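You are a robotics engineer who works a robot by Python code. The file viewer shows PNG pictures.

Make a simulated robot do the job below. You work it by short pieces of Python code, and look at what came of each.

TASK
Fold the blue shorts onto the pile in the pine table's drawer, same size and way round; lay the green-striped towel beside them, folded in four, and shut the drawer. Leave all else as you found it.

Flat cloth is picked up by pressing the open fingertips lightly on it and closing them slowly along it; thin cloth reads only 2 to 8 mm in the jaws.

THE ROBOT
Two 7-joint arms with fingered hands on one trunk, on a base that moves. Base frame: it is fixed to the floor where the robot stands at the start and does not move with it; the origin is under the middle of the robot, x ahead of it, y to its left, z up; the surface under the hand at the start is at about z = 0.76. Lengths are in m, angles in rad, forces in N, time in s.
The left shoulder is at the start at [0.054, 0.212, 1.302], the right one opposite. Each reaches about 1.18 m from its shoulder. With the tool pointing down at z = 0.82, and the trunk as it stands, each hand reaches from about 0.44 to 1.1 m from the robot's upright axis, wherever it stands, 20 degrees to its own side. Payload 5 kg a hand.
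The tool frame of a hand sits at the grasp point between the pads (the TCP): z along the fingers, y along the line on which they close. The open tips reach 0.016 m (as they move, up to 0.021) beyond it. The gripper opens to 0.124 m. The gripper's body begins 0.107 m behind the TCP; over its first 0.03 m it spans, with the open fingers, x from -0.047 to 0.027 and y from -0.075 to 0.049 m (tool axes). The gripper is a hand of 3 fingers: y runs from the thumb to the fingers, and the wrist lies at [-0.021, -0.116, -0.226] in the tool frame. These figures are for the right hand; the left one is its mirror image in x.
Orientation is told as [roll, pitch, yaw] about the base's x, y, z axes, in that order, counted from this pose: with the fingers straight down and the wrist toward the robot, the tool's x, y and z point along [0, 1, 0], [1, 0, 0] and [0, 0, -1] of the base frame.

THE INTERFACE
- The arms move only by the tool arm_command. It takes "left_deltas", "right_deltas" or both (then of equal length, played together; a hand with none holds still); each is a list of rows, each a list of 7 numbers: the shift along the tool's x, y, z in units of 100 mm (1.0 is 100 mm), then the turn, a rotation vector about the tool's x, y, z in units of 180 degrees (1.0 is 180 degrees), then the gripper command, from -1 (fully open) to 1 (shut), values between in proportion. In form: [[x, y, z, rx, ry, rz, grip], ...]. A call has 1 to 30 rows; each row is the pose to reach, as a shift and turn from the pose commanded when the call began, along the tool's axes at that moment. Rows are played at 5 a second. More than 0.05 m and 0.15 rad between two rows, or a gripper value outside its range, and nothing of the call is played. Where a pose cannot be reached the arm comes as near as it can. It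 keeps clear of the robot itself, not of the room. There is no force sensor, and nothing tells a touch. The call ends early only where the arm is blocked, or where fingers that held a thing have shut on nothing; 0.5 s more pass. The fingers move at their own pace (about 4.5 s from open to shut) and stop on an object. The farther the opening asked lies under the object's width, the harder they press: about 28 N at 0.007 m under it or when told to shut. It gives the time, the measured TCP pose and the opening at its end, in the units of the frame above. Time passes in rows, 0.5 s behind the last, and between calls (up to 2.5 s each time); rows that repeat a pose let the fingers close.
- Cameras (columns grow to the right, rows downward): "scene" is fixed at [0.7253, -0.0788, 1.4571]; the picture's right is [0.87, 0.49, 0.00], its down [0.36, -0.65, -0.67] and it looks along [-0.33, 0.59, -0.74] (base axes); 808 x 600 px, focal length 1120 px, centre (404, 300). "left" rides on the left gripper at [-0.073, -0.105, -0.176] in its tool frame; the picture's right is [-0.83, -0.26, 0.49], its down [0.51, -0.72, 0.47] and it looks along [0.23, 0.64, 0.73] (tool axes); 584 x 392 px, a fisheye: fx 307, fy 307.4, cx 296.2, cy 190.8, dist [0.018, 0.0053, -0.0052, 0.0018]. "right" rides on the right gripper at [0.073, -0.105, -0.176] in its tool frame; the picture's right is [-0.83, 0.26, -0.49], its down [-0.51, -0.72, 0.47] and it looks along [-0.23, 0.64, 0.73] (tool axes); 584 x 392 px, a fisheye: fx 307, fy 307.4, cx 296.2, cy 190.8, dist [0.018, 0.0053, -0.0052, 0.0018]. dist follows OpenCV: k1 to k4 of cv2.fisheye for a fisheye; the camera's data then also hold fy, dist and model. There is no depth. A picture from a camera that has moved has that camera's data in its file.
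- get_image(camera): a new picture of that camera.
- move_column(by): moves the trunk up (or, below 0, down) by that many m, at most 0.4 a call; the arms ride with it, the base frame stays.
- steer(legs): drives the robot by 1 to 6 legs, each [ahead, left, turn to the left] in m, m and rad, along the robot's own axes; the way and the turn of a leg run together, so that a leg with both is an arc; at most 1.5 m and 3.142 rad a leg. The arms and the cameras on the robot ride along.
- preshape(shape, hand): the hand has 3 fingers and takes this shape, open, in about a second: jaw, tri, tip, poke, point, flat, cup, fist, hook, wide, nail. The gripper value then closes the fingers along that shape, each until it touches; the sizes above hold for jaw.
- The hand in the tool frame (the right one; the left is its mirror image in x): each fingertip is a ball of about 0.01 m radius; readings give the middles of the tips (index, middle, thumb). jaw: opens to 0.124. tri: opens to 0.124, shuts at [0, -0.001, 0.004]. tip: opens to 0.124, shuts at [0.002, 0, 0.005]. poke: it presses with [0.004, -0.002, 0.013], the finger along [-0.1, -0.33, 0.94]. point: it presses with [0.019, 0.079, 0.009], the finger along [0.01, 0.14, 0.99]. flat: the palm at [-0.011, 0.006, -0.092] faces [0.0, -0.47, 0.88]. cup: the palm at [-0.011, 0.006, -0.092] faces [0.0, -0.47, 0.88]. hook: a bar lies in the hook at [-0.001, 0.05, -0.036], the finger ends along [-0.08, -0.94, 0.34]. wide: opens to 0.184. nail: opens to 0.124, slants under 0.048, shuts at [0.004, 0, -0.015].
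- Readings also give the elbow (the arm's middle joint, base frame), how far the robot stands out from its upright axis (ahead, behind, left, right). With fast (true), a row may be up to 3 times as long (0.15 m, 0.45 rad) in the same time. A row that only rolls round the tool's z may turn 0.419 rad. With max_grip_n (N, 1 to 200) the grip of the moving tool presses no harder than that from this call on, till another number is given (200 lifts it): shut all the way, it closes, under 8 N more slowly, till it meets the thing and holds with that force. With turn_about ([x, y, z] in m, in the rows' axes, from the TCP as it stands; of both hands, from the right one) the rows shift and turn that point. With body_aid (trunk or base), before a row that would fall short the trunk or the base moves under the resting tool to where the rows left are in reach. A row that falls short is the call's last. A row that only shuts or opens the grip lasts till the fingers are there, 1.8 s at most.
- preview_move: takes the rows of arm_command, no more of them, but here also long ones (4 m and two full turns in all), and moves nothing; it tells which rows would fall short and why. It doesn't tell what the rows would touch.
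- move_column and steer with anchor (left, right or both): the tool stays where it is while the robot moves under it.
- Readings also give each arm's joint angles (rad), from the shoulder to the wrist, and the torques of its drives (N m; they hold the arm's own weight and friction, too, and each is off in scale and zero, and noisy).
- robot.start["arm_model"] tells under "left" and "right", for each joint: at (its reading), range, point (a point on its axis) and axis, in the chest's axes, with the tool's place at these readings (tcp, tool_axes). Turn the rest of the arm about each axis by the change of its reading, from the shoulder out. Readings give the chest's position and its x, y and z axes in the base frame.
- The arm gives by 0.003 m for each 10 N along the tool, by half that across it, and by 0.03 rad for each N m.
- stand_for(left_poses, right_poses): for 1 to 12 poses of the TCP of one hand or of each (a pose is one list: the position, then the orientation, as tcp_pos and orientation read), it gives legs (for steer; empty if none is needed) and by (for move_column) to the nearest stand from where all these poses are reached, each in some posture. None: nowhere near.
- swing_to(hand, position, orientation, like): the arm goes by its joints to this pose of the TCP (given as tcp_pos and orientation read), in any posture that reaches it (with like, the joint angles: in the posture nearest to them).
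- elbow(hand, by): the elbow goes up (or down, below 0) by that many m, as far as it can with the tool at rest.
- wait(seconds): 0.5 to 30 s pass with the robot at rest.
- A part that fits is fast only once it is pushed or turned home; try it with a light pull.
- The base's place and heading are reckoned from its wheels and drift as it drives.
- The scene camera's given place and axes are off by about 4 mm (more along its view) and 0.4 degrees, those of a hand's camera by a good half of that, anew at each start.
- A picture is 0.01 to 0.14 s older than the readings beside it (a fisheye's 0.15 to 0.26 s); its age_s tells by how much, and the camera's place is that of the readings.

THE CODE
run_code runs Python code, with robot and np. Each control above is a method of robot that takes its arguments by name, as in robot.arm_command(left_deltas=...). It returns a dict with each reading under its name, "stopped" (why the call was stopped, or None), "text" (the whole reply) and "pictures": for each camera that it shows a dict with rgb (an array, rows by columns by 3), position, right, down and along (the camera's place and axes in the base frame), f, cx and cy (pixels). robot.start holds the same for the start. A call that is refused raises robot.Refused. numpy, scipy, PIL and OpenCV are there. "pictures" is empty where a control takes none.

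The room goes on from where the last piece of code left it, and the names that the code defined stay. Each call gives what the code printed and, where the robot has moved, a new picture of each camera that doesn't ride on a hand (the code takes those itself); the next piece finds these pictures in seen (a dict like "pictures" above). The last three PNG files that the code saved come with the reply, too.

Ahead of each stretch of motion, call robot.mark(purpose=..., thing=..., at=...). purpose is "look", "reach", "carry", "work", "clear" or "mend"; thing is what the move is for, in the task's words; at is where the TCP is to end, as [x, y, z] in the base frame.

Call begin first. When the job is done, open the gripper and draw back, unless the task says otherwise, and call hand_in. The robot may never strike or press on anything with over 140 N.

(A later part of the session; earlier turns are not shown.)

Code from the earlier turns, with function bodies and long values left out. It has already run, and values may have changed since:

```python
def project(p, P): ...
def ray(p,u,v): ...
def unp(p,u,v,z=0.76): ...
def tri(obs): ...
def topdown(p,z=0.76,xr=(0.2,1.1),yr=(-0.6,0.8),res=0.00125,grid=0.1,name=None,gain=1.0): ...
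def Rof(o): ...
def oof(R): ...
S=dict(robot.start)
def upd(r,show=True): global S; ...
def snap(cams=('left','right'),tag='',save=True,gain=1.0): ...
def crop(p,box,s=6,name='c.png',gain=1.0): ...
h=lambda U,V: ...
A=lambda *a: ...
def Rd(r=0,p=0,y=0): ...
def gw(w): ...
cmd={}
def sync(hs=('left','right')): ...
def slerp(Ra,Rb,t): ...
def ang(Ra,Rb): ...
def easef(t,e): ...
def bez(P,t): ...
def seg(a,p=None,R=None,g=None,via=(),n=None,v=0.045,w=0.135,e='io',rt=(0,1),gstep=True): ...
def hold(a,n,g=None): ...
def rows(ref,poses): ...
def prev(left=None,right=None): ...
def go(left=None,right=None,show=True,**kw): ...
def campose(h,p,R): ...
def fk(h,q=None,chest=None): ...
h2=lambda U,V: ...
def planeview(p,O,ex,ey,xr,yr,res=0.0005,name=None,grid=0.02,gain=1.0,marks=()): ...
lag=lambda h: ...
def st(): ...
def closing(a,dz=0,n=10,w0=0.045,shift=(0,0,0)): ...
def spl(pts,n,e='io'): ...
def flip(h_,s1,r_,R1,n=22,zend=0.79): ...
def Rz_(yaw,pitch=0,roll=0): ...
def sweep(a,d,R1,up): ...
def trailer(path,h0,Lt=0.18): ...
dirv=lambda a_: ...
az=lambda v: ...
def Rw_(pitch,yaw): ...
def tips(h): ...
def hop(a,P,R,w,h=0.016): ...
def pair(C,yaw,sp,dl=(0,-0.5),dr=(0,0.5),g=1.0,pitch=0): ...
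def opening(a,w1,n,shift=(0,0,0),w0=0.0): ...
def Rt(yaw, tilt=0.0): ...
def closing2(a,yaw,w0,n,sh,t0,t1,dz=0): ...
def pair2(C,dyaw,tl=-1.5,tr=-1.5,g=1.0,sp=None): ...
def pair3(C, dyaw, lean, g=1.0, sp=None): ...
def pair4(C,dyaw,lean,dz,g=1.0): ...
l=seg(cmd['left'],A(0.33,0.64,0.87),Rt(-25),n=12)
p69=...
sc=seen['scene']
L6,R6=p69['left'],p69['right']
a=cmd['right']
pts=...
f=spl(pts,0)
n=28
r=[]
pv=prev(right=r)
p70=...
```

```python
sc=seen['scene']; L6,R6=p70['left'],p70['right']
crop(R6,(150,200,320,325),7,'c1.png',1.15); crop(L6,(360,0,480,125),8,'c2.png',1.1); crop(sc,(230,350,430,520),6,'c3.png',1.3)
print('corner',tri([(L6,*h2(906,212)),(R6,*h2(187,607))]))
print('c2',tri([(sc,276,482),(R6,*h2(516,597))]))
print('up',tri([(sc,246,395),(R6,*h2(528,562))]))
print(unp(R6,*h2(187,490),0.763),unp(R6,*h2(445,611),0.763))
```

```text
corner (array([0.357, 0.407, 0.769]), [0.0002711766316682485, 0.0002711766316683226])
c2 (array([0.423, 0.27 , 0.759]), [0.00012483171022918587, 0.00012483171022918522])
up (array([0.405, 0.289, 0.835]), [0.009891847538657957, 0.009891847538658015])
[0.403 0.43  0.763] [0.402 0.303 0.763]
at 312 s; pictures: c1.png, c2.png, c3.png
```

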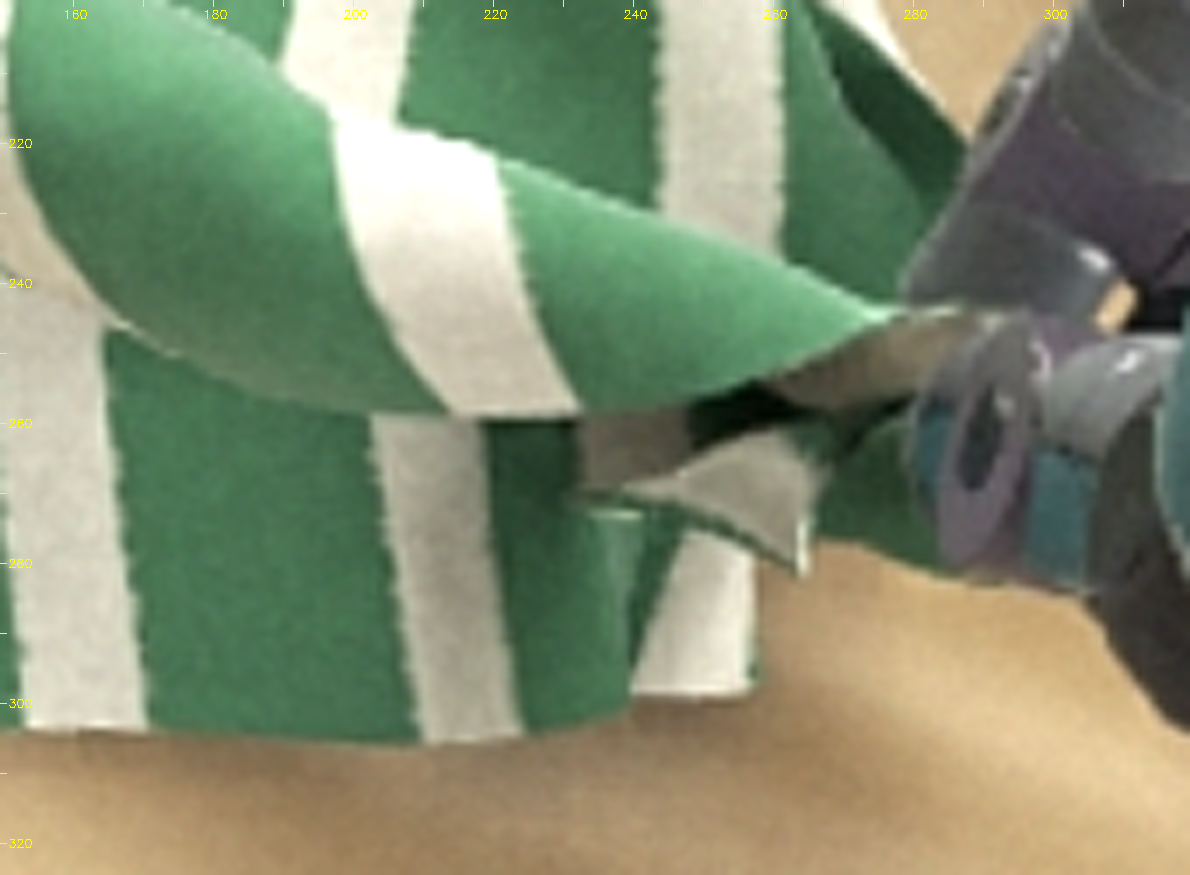

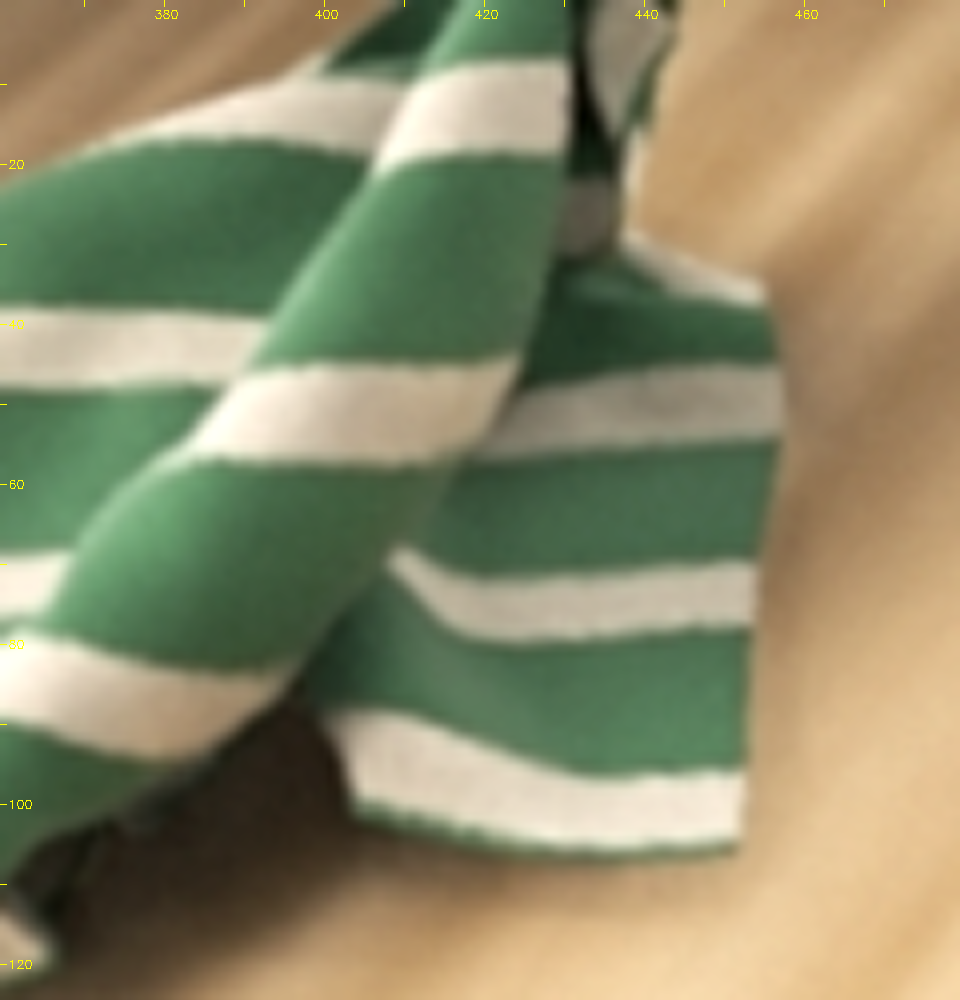

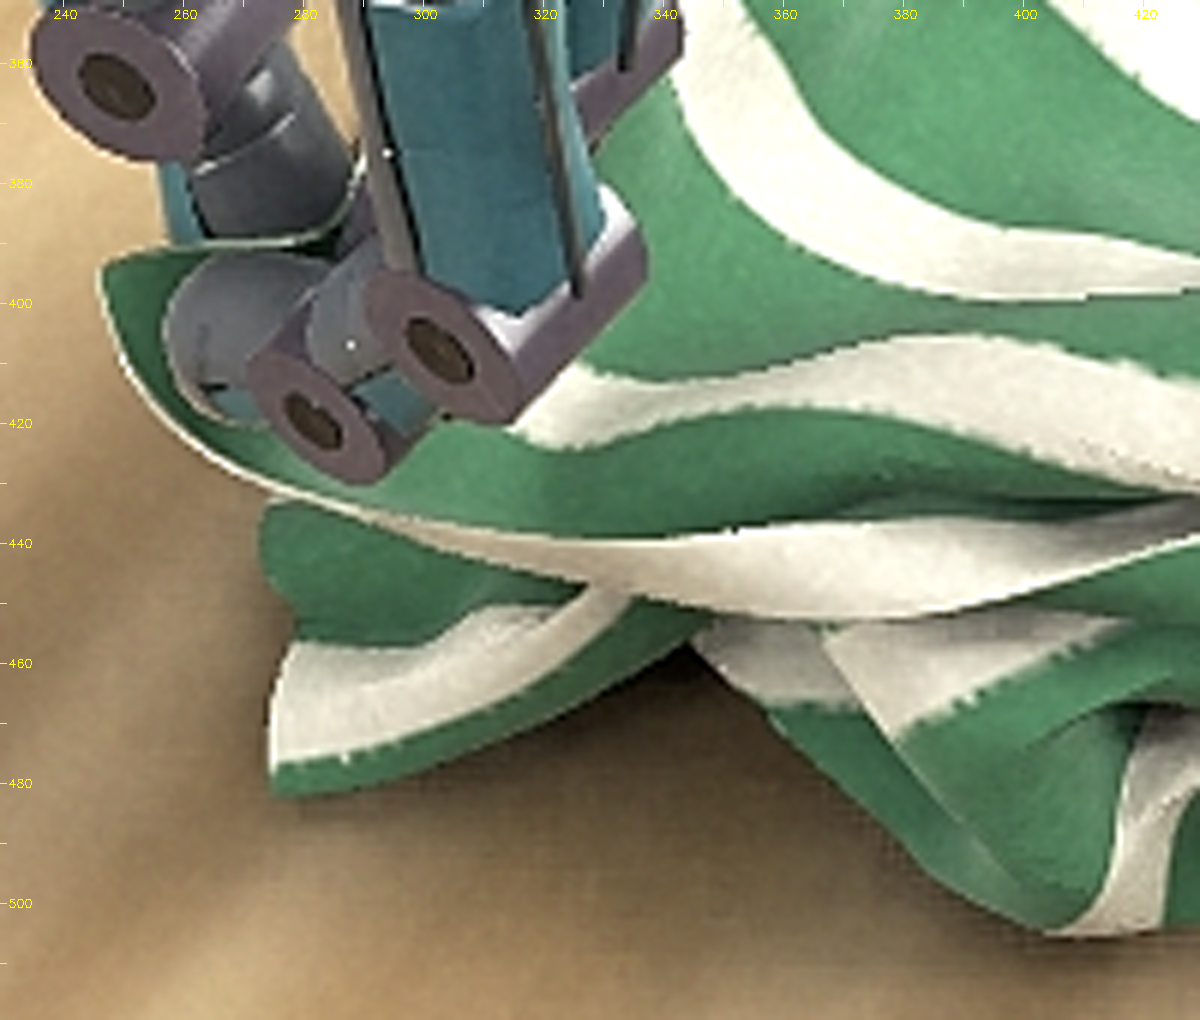

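```python
robot.mark(purpose='mend',thing='green-striped towel',at=[0.39,0.41,0.84])
a=cmd['right']
r=seg(a,A(0.52,0.265,0.825),n=7)
r+=opening(r[-1],0.045,6)
r+=seg(r[-1],A(0.44,0.13,0.92),Rt(0),gw(0.06),via=[r[-1][0]+A(0,-0.02,0.08)],n=10)
l=hold(cmd['left'],9)+seg(cmd['left'],A(0.39,0.425,0.84),Rt(20,-0.5),gw(0.055),n=14)
pv=prev(left=l,right=r)
if 'every row' in pv['text']:
    go(left=l,right=r); st()
    p71=snap(['left','right'],'71')
```

```text
every row is in reach
left fingertips at the last pose, as now bent (base frame): [[0.43, 0.43, 0.836], [0.421, 0.453, 0.836], [0.351, 0.411, 0.836]]
right fingertips at the last pose, as now bent (base frame): [[0.45, 0.136, 0.916], [0.445, 0.115, 0.919], [0.436, 0.13, 0.92]]
t 318.3 stopped: None
  left [0.3894, 0.4252, 0.8401] [-0.002, -0.011, 0.351] w 0.0555 elb [0.0789, 0.8019, 1.024]
  right [0.4399, 0.1298, 0.9198] [0.001, -0.004, 0.0] w 0.0578 elb [-0.0101, -0.1761, 1.2131]
  base [-0.3316, 0.4254, 0.004] chest [-0.294, 0.4256, 1.3096] trunk [-0.49, 0.073] out [0.85, 0.26, 0.46, 0.69]
left lag mm [-0.6  0.2  0.1] rot [-0.001 -0.003  0.002] w 0.0555 [[-0.0092, 0.0367, 0.0044], [0.0166, 0.0366, 0.0056], [0.0001, -0.0373, 0.0022]] [42.0, -0.78, 15.33, 7.85, -1.21, 0.61, 0.15]
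right lag mm [-0.1 -0.2 -0.2] rot [ 0.001 -0.004  0.   ] w 0.0578 [[0.0084, 0.0387, 0.0046], [-0.0156, 0.0401, 0.0048], [0.0002, -0.0406, 0.0033]] [34.93, 5.86, 17.25, 3.82, -0.72, 0.57, -0.12]
at 318 s; pictures: scene, left71.png, right71.png
```

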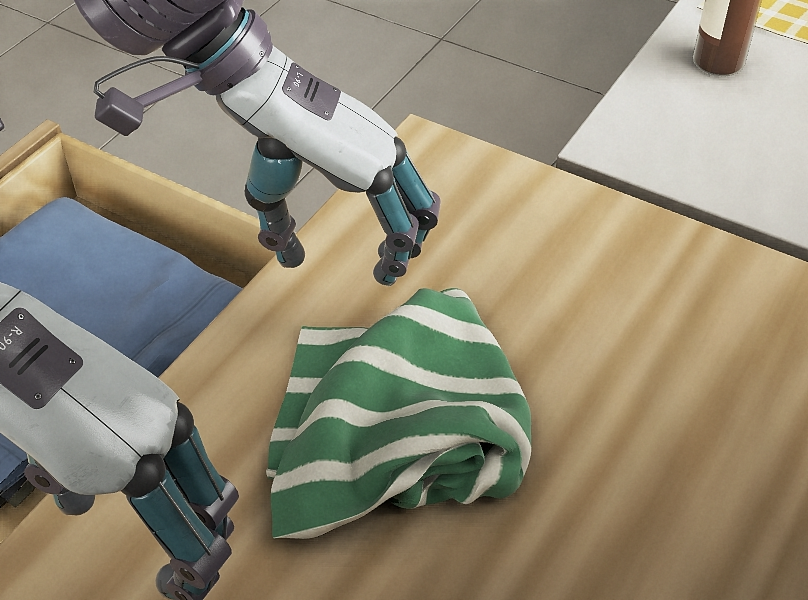

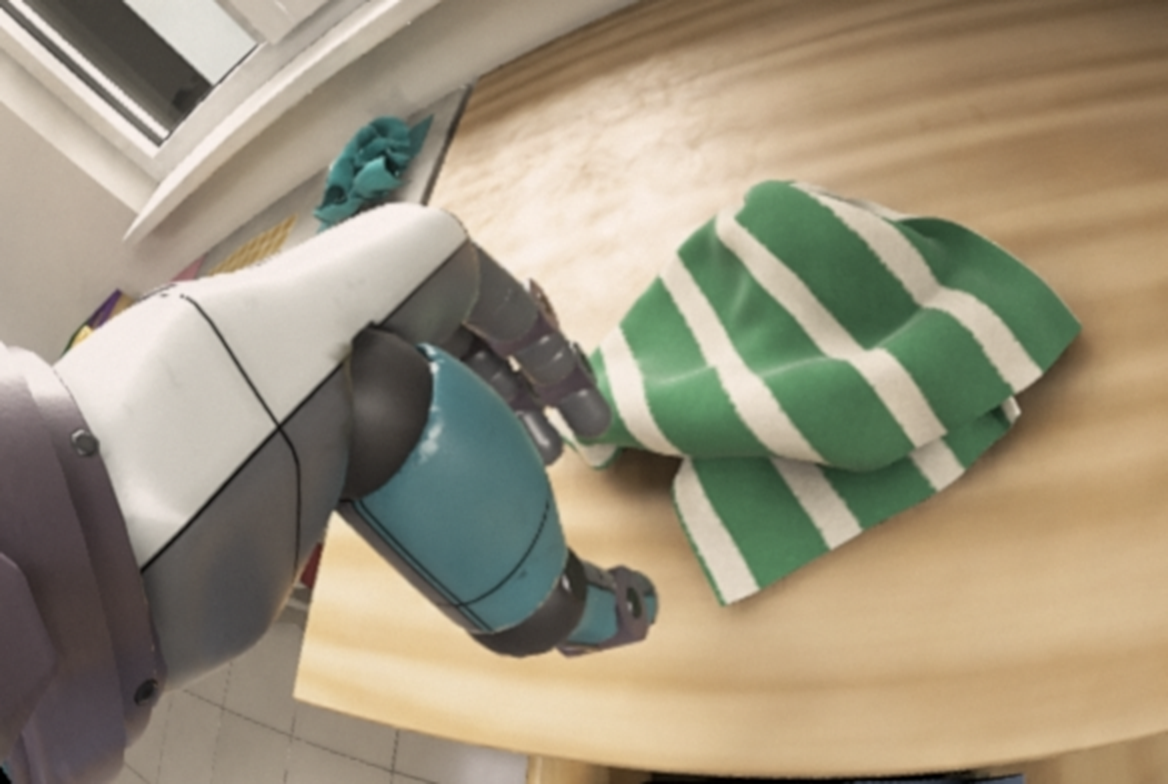

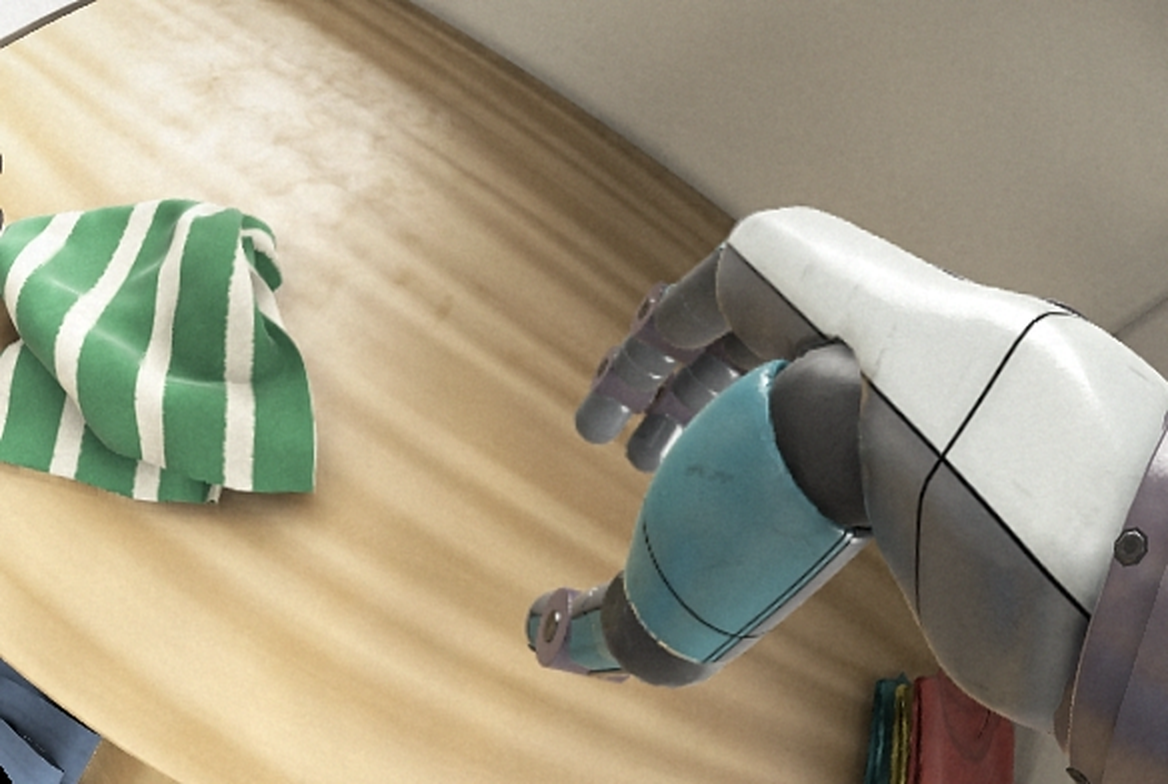

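```python
sc=seen['scene']; L6,R6=p71['left'],p71['right']
print('corner',tri([(L6,*h2(722,604)),(sc,301,326)]))
print('s6 end',tri([(L6,*h2(845,541)),(R6,*h2(62,475))]),'s5 end',tri([(L6,*h2(950,481)),(R6,*h2(146,500))]))
print('lobe s5',tri([(L6,*h2(805,460)),(R6,*h2(70,400))]),'lobe s4',tri([(L6,*h2(928,440)),(R6,*h2(151,463))]))
topdown(L6,0.765,(0.3,0.6),(0.2,0.52),0.0004,0.05,'td.png');
```

```text
corner (array([0.365, 0.398, 0.773]), [0.001274833667174889, 0.0012748336671748663])
s6 end (array([0.382, 0.346, 0.777]), [0.00151313479641403, 0.001513134796413932]) s5 end (array([0.398, 0.301, 0.775]), [0.0018673336019154653, 0.0018673336019154464])
lobe s5 (array([0.409, 0.355, 0.803]), [0.00029369896162530874, 0.0002936989616251133]) lobe s4 (array([0.413, 0.307, 0.785]), [0.0016338371151777675, 0.0016338371151779737])
at 318 s; pictures: td.png
```

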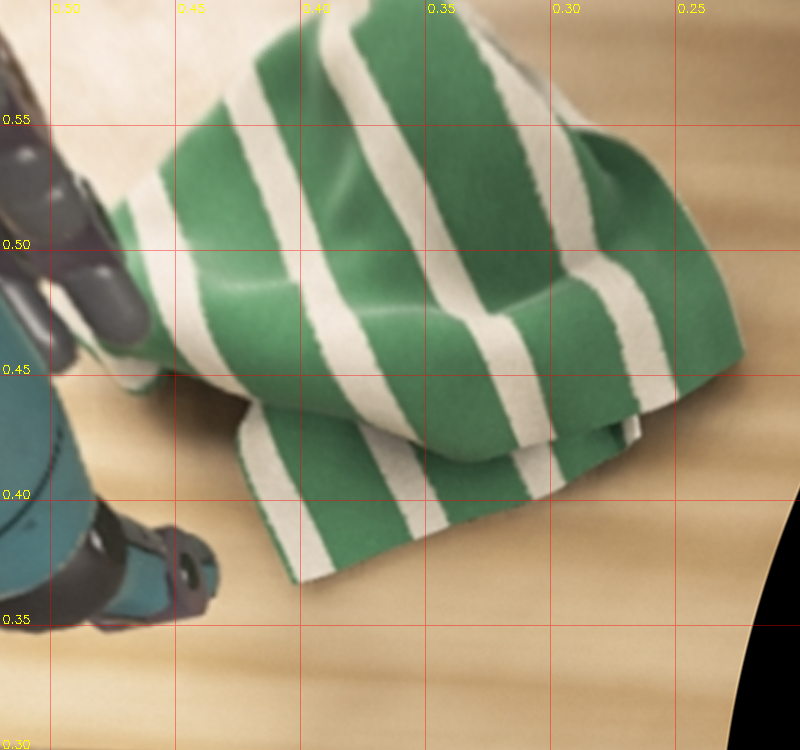

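```python
crop(sc,(260,275,545,550),4,'c1.png',1.15)
crop(L6,(260,80,550,260),4,'c2.png',1.0)
print('R tip',tri([(L6,*h2(1081,328)),(R6,*h2(314,492)),(sc,273,538)]))
print('s2 end',tri([(L6,*h2(1026,381)),(R6,*h2(237,490)),(sc,274,484)]))
print('s2 kink',tri([(L6,*h2(938,296)),(R6,*h2(238,380))]))
print('nose far',tri([(p70['left'],*h2(675,260)),(p70['right'],*h2(127,290))]),tri([(p70['left'],*h2(675,260)),(p70['scene'] if 'scene' in p70 else sc,468,290)]))
print('nose near',tri([(p70['left'],*h2(730,243)),(p70['right'],*h2(140,364))]),tri([(L6,*h2(598,467)),(p70['right'],*h2(140,364))]))
print('s6 top',tri([(L6,*h2(628,385)),(sc,430,315)]), tri([(L6,*h2(612,335)),(R6,*h2(68,213))]))
topdown(sc,0.785,(0.35,0.65),(0.18,0.53),0.0004,0.05,'td.png');
```

```text
R tip (array([0.452, 0.226, 0.772]), [0.0017448895126471156, 0.00186191603766115, 0.0008478931434176942])
s2 end (array([0.43 , 0.261, 0.778]), [0.0028722173122057945, 0.0032403616175914053, 0.0012915483999962393])
s2 kink (array([0.469, 0.289, 0.8  ]), [0.0006384644828724552, 0.0006384644828726468])
nose far (array([0.466, 0.504, 0.779]), [0.0006527564860163165, 0.0006527564860163697]) (array([0.466, 0.5  , 0.775]), [0.0032945177951652443, 0.0032945177951652217])
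nose near (array([0.44 , 0.477, 0.776]), [0.0009520975017260324, 0.0009520975017261549]) (array([0.475, 0.507, 0.698]), [0.004038668623166262, 0.004038668623166251])
s6 top (array([0.462, 0.432, 0.804]), [0.0018414526184738654, 0.0018414526184738554]) (array([0.491, 0.438, 0.807]), [0.0006630744513248845, 0.000663074451324997])
at 318 s; pictures: c1.png, c2.png, td.png
```

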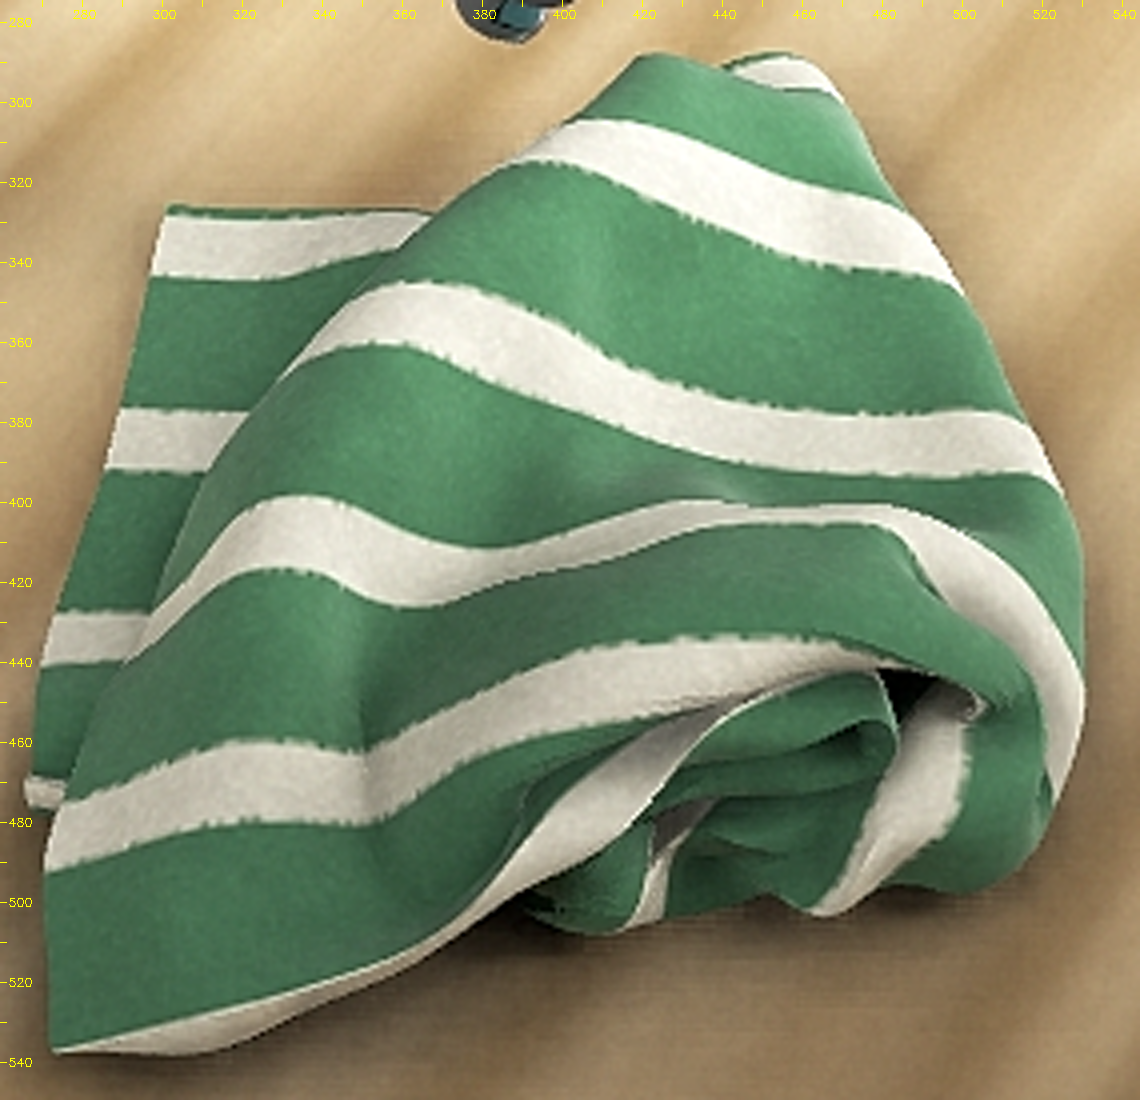

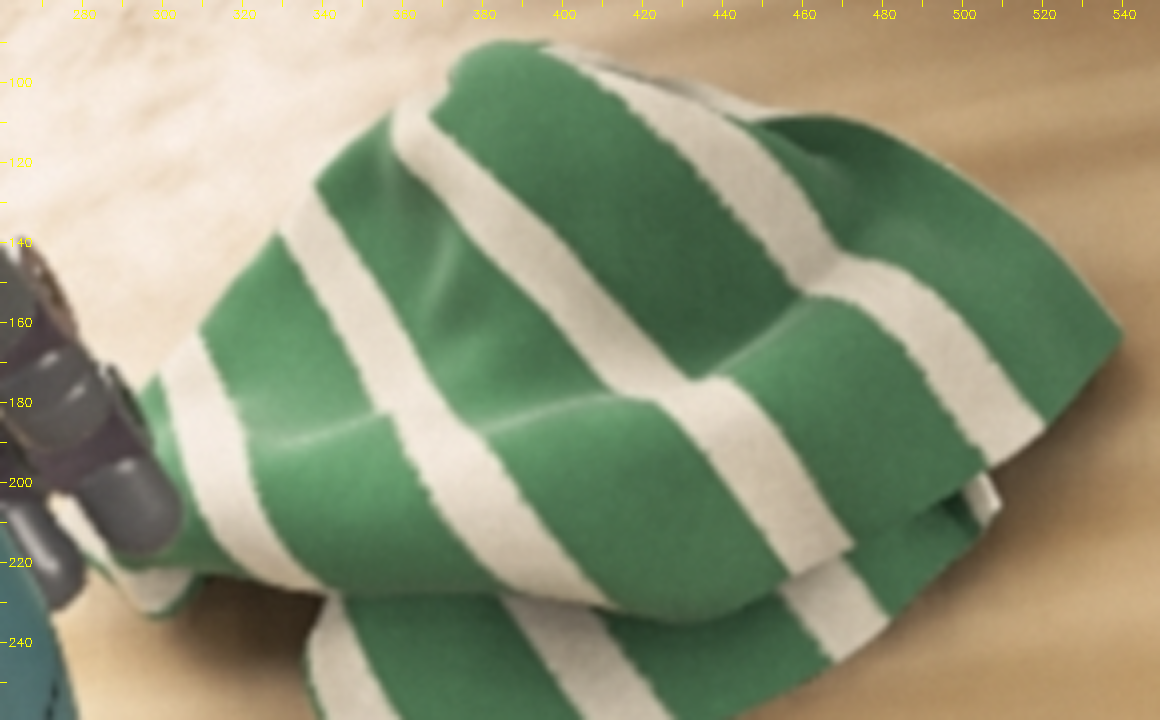

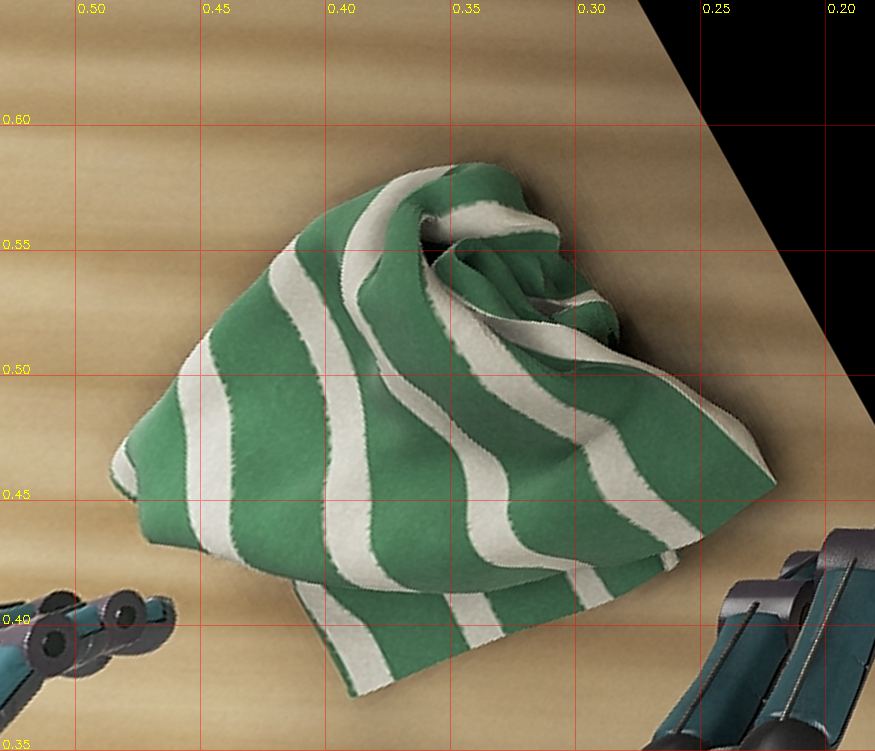

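```python
PL=A(0.456,0.467,0.7775); PR=A(0.462,0.251,0.7745)
robot.mark(purpose='mend',thing='green-striped towel',at=PR.tolist())
n=12
l=seg(cmd['left'],PL,Rt(12,-0.5),gw(0.078),via=[PL+A(-0.01,-0.005,0.075),PL+A(0,0,0.04)],n=n)
r=seg(cmd['right'],PR,Rt(14,0),gw(0.076),via=[PR+A(0,-0.02,0.11),PR+A(0,0,0.05)],n=n)
pv=prev(left=l,right=r)
if 'every row' in pv['text']:
    go(left=l,right=r); st()
    p72=snap(['left','right'],'72')
```

```text
every row is in reach
left fingertips at the last pose, as now bent (base frame): [[0.494, 0.466, 0.773], [0.489, 0.49, 0.773], [0.419, 0.459, 0.775]]
right fingertips at the last pose, as now bent (base frame): [[0.498, 0.269, 0.77], [0.505, 0.245, 0.77], [0.422, 0.241, 0.771]]
t 321.3 stopped: None
  left [0.4564, 0.4673, 0.7776] [0.0, -0.012, 0.211] w 0.0765 elb [0.0738, 0.8192, 1.0279]
  right [0.4619, 0.2508, 0.7748] [0.0, 0.003, 0.243] w 0.0741 elb [0.0539, -0.093, 1.137]
  base [-0.3316, 0.4254, 0.004] chest [-0.2939, 0.4258, 1.3093] trunk [-0.49, 0.073] out [0.88, 0.26, 0.49, 0.6]
left lag mm [0.4 0.3 0.1] rot [ 0.001 -0.003  0.002] w 0.0765 [[-0.0094, 0.0481, 0.0047], [0.0154, 0.0493, 0.0053], [-0.0005, -0.0501, 0.0032]] [42.72, 0.1, 15.81, 8.46, -1.23, 0.74, 0.33]
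right lag mm [-0.1 -0.2  0.3] rot [-0.001  0.003 -0.001] w 0.0741 [[0.0089, 0.0485, 0.0052], [-0.0161, 0.0474, 0.0049], [-0.0012, -0.049, 0.004]] [38.43, 5.33, 17.04, 6.72, -0.58, 0.47, 0.04]
at 321 s; pictures: scene, left72.png, right72.png
```

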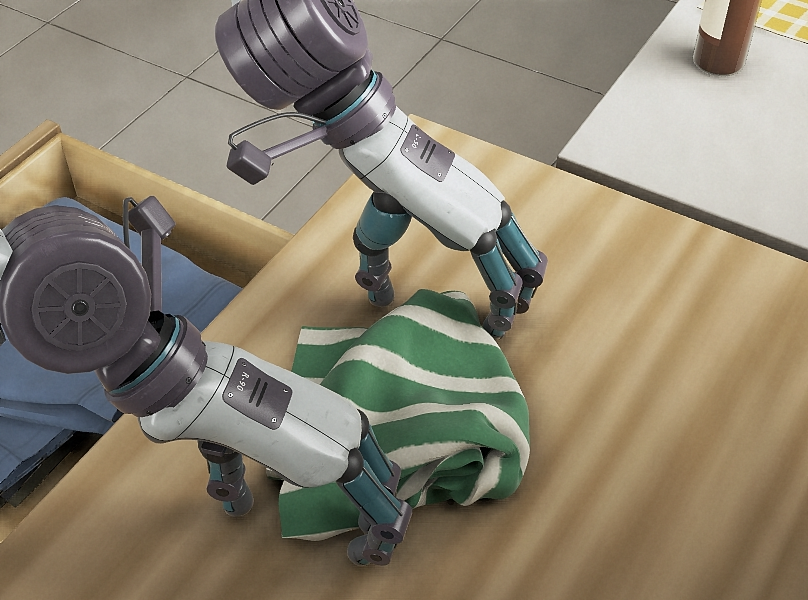

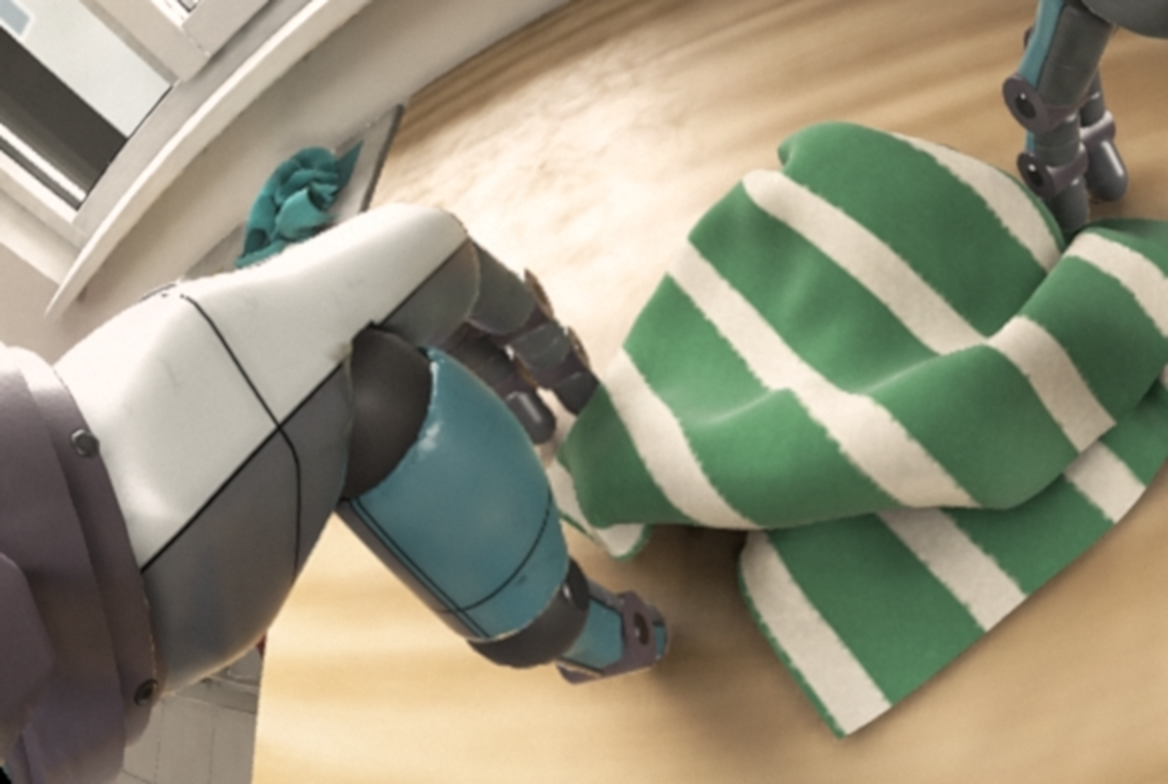

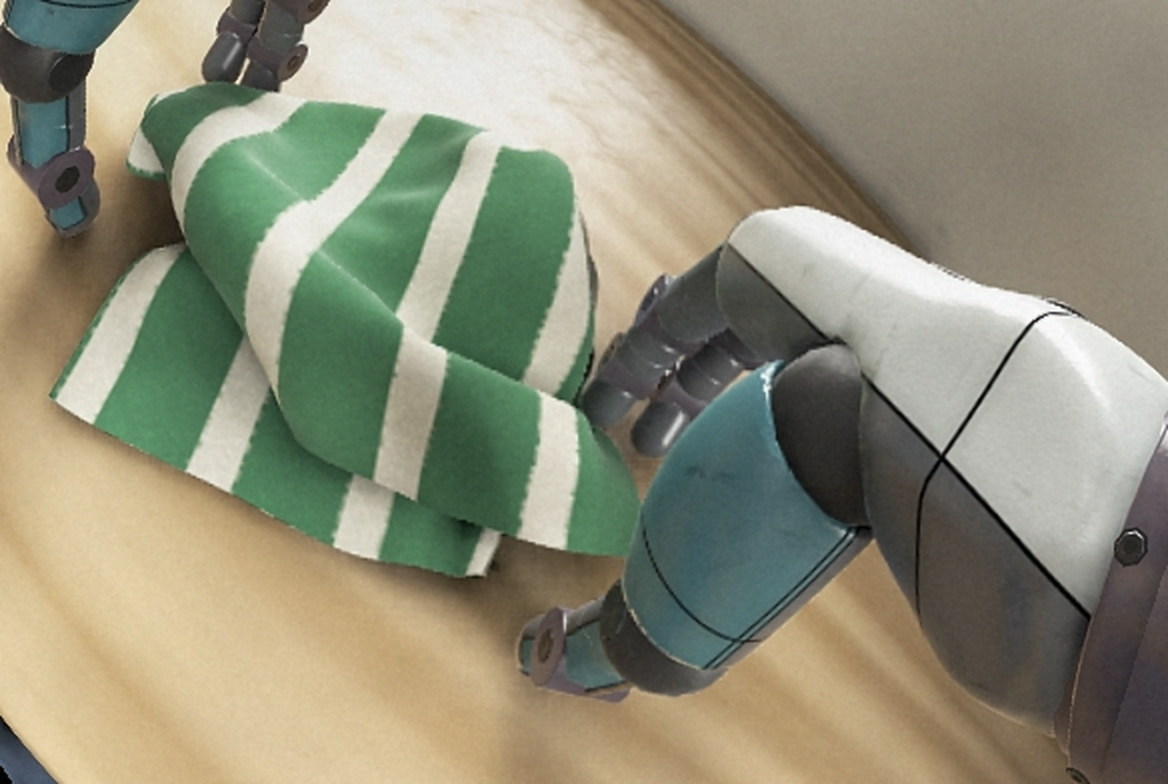

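```python
robot.mark(purpose='mend',thing='green-striped towel',at=(PR+A(0.01,0.01,0.11)).tolist())
l=closing2(cmd['left'],12,0.076,13,0.0,-0.5,-1,-0.001); r=closing2(cmd['right'],14,0.075,13,0.0,0,-1,-0.001)
r=[(p+A(0,0.004,0)*min(1,(i+1)/10),R,g) for i,(p,R,g) in enumerate(r)]
go(left=l,right=r); st()
if min(S['left_gripper_width'],S['right_gripper_width'])>0.001:
    l=seg(cmd['left'],cmd['left'][0]+A(0.01,-0.004,0.09),n=8); r=seg(cmd['right'],cmd['right'][0]+A(0.01,0.002,0.11),n=8)
    go(left=l,right=r); st()
p73=snap(['left','right'],'73')
```

```text
t 324.7 stopped: None
  left [0.4553, 0.4672, 0.7784] [0.0, -0.014, 0.211] w 0.0 elb [0.0731, 0.82, 1.0269]
  right [0.4613, 0.255, 0.7757] [0.0, -0.017, 0.244] w 0.0 elb [0.0529, -0.0929, 1.1339]
  base [-0.3316, 0.4254, 0.004] chest [-0.2946, 0.4257, 1.3093] trunk [-0.49, 0.073] out [0.85, 0.26, 0.49, 0.6]
left lag mm [-0.7  0.2  1.9] rot [-0.001  0.003  0.002] w 0.0 [[-0.0111, 0.0033, 0.0049], [0.016, -0.0002, 0.0039], [0.0009, -0.0126, 0.0047]] [39.31, 1.83, 14.18, 7.75, -0.66, 0.73, 0.07]
right lag mm [-0.7  0.   2.2] rot [-0.  0. -0.] w 0.0 [[0.009, 0.0046, 0.006], [-0.0169, 0.0027, 0.0049], [-0.0007, -0.0119, 0.0043]] [35.71, 6.01, 14.85, 5.34, -0.81, 0.47, 0.01]
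at 325 s; pictures: scene, left73.png, right73.png
```

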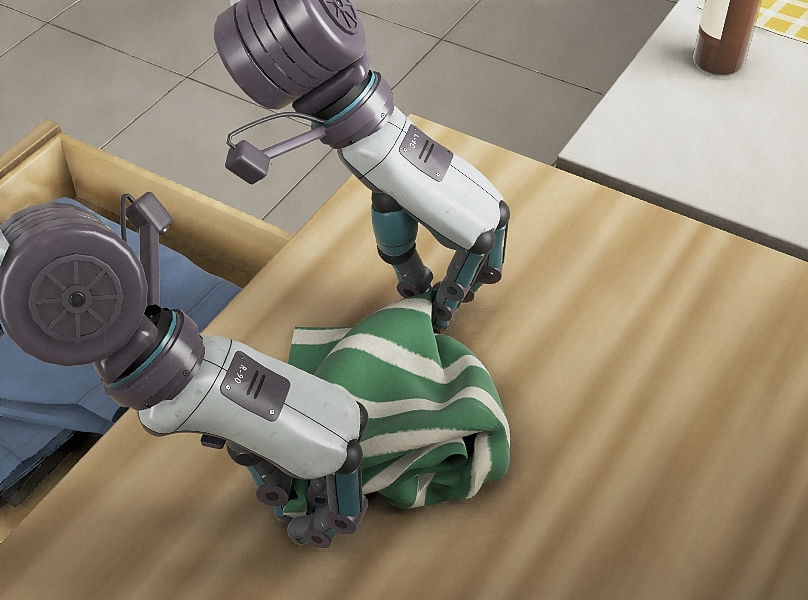

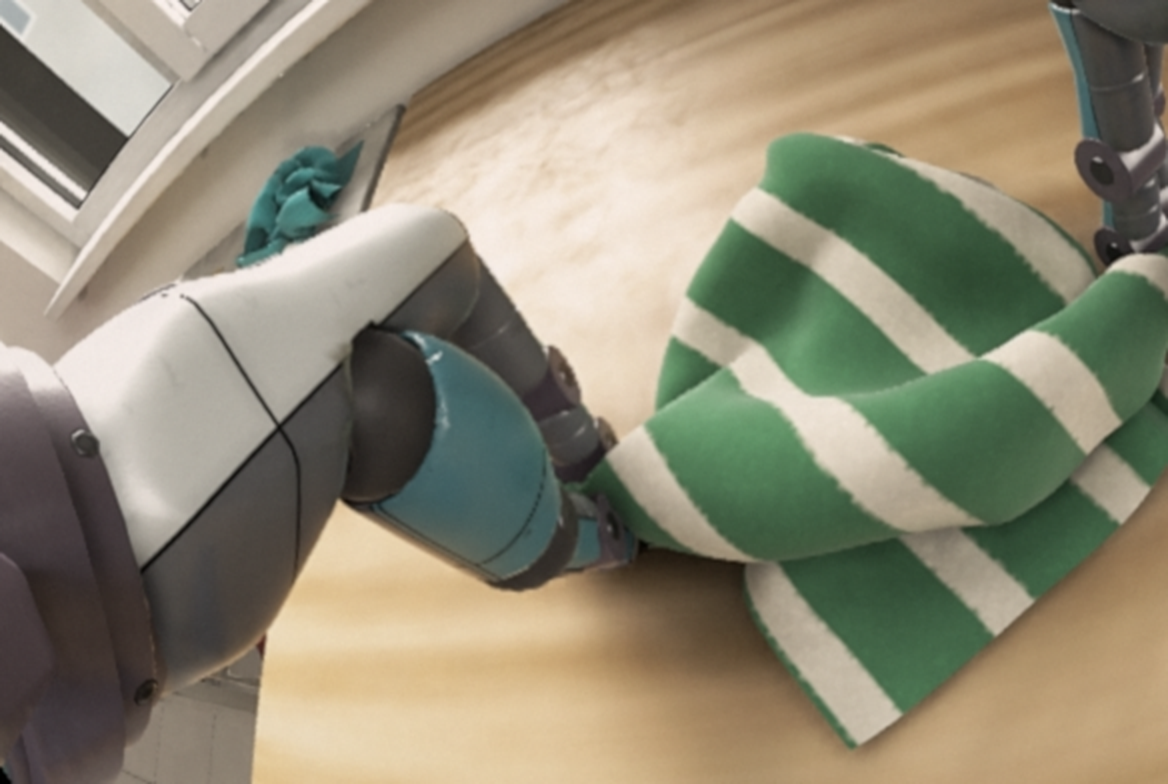

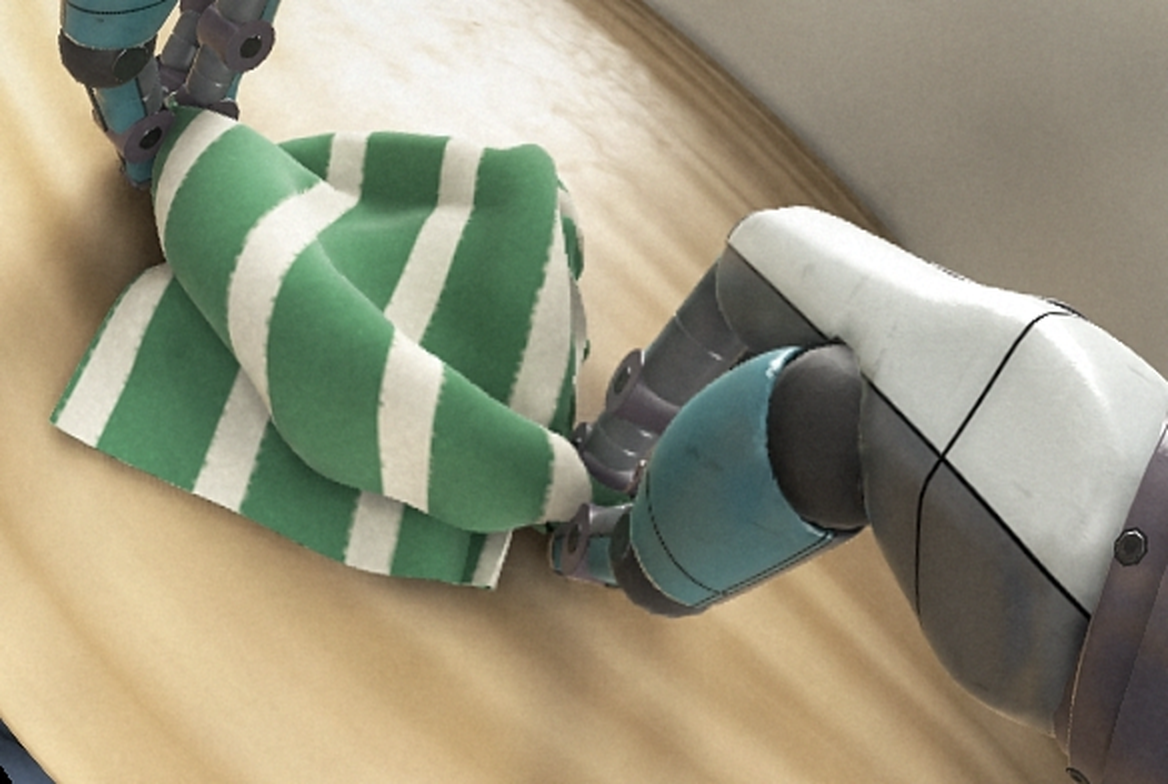

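```python
sc=seen['scene']
crop(sc,(250,440,390,560),8,'c1.png',1.6)
crop(sc,(380,250,490,350),9,'c2.png',1.4)
crop(p73['right'],(255,205,345,305),10,'c3.png',1.5)
```

```text
at 325 s; pictures: c1.png, c2.png, c3.png
```

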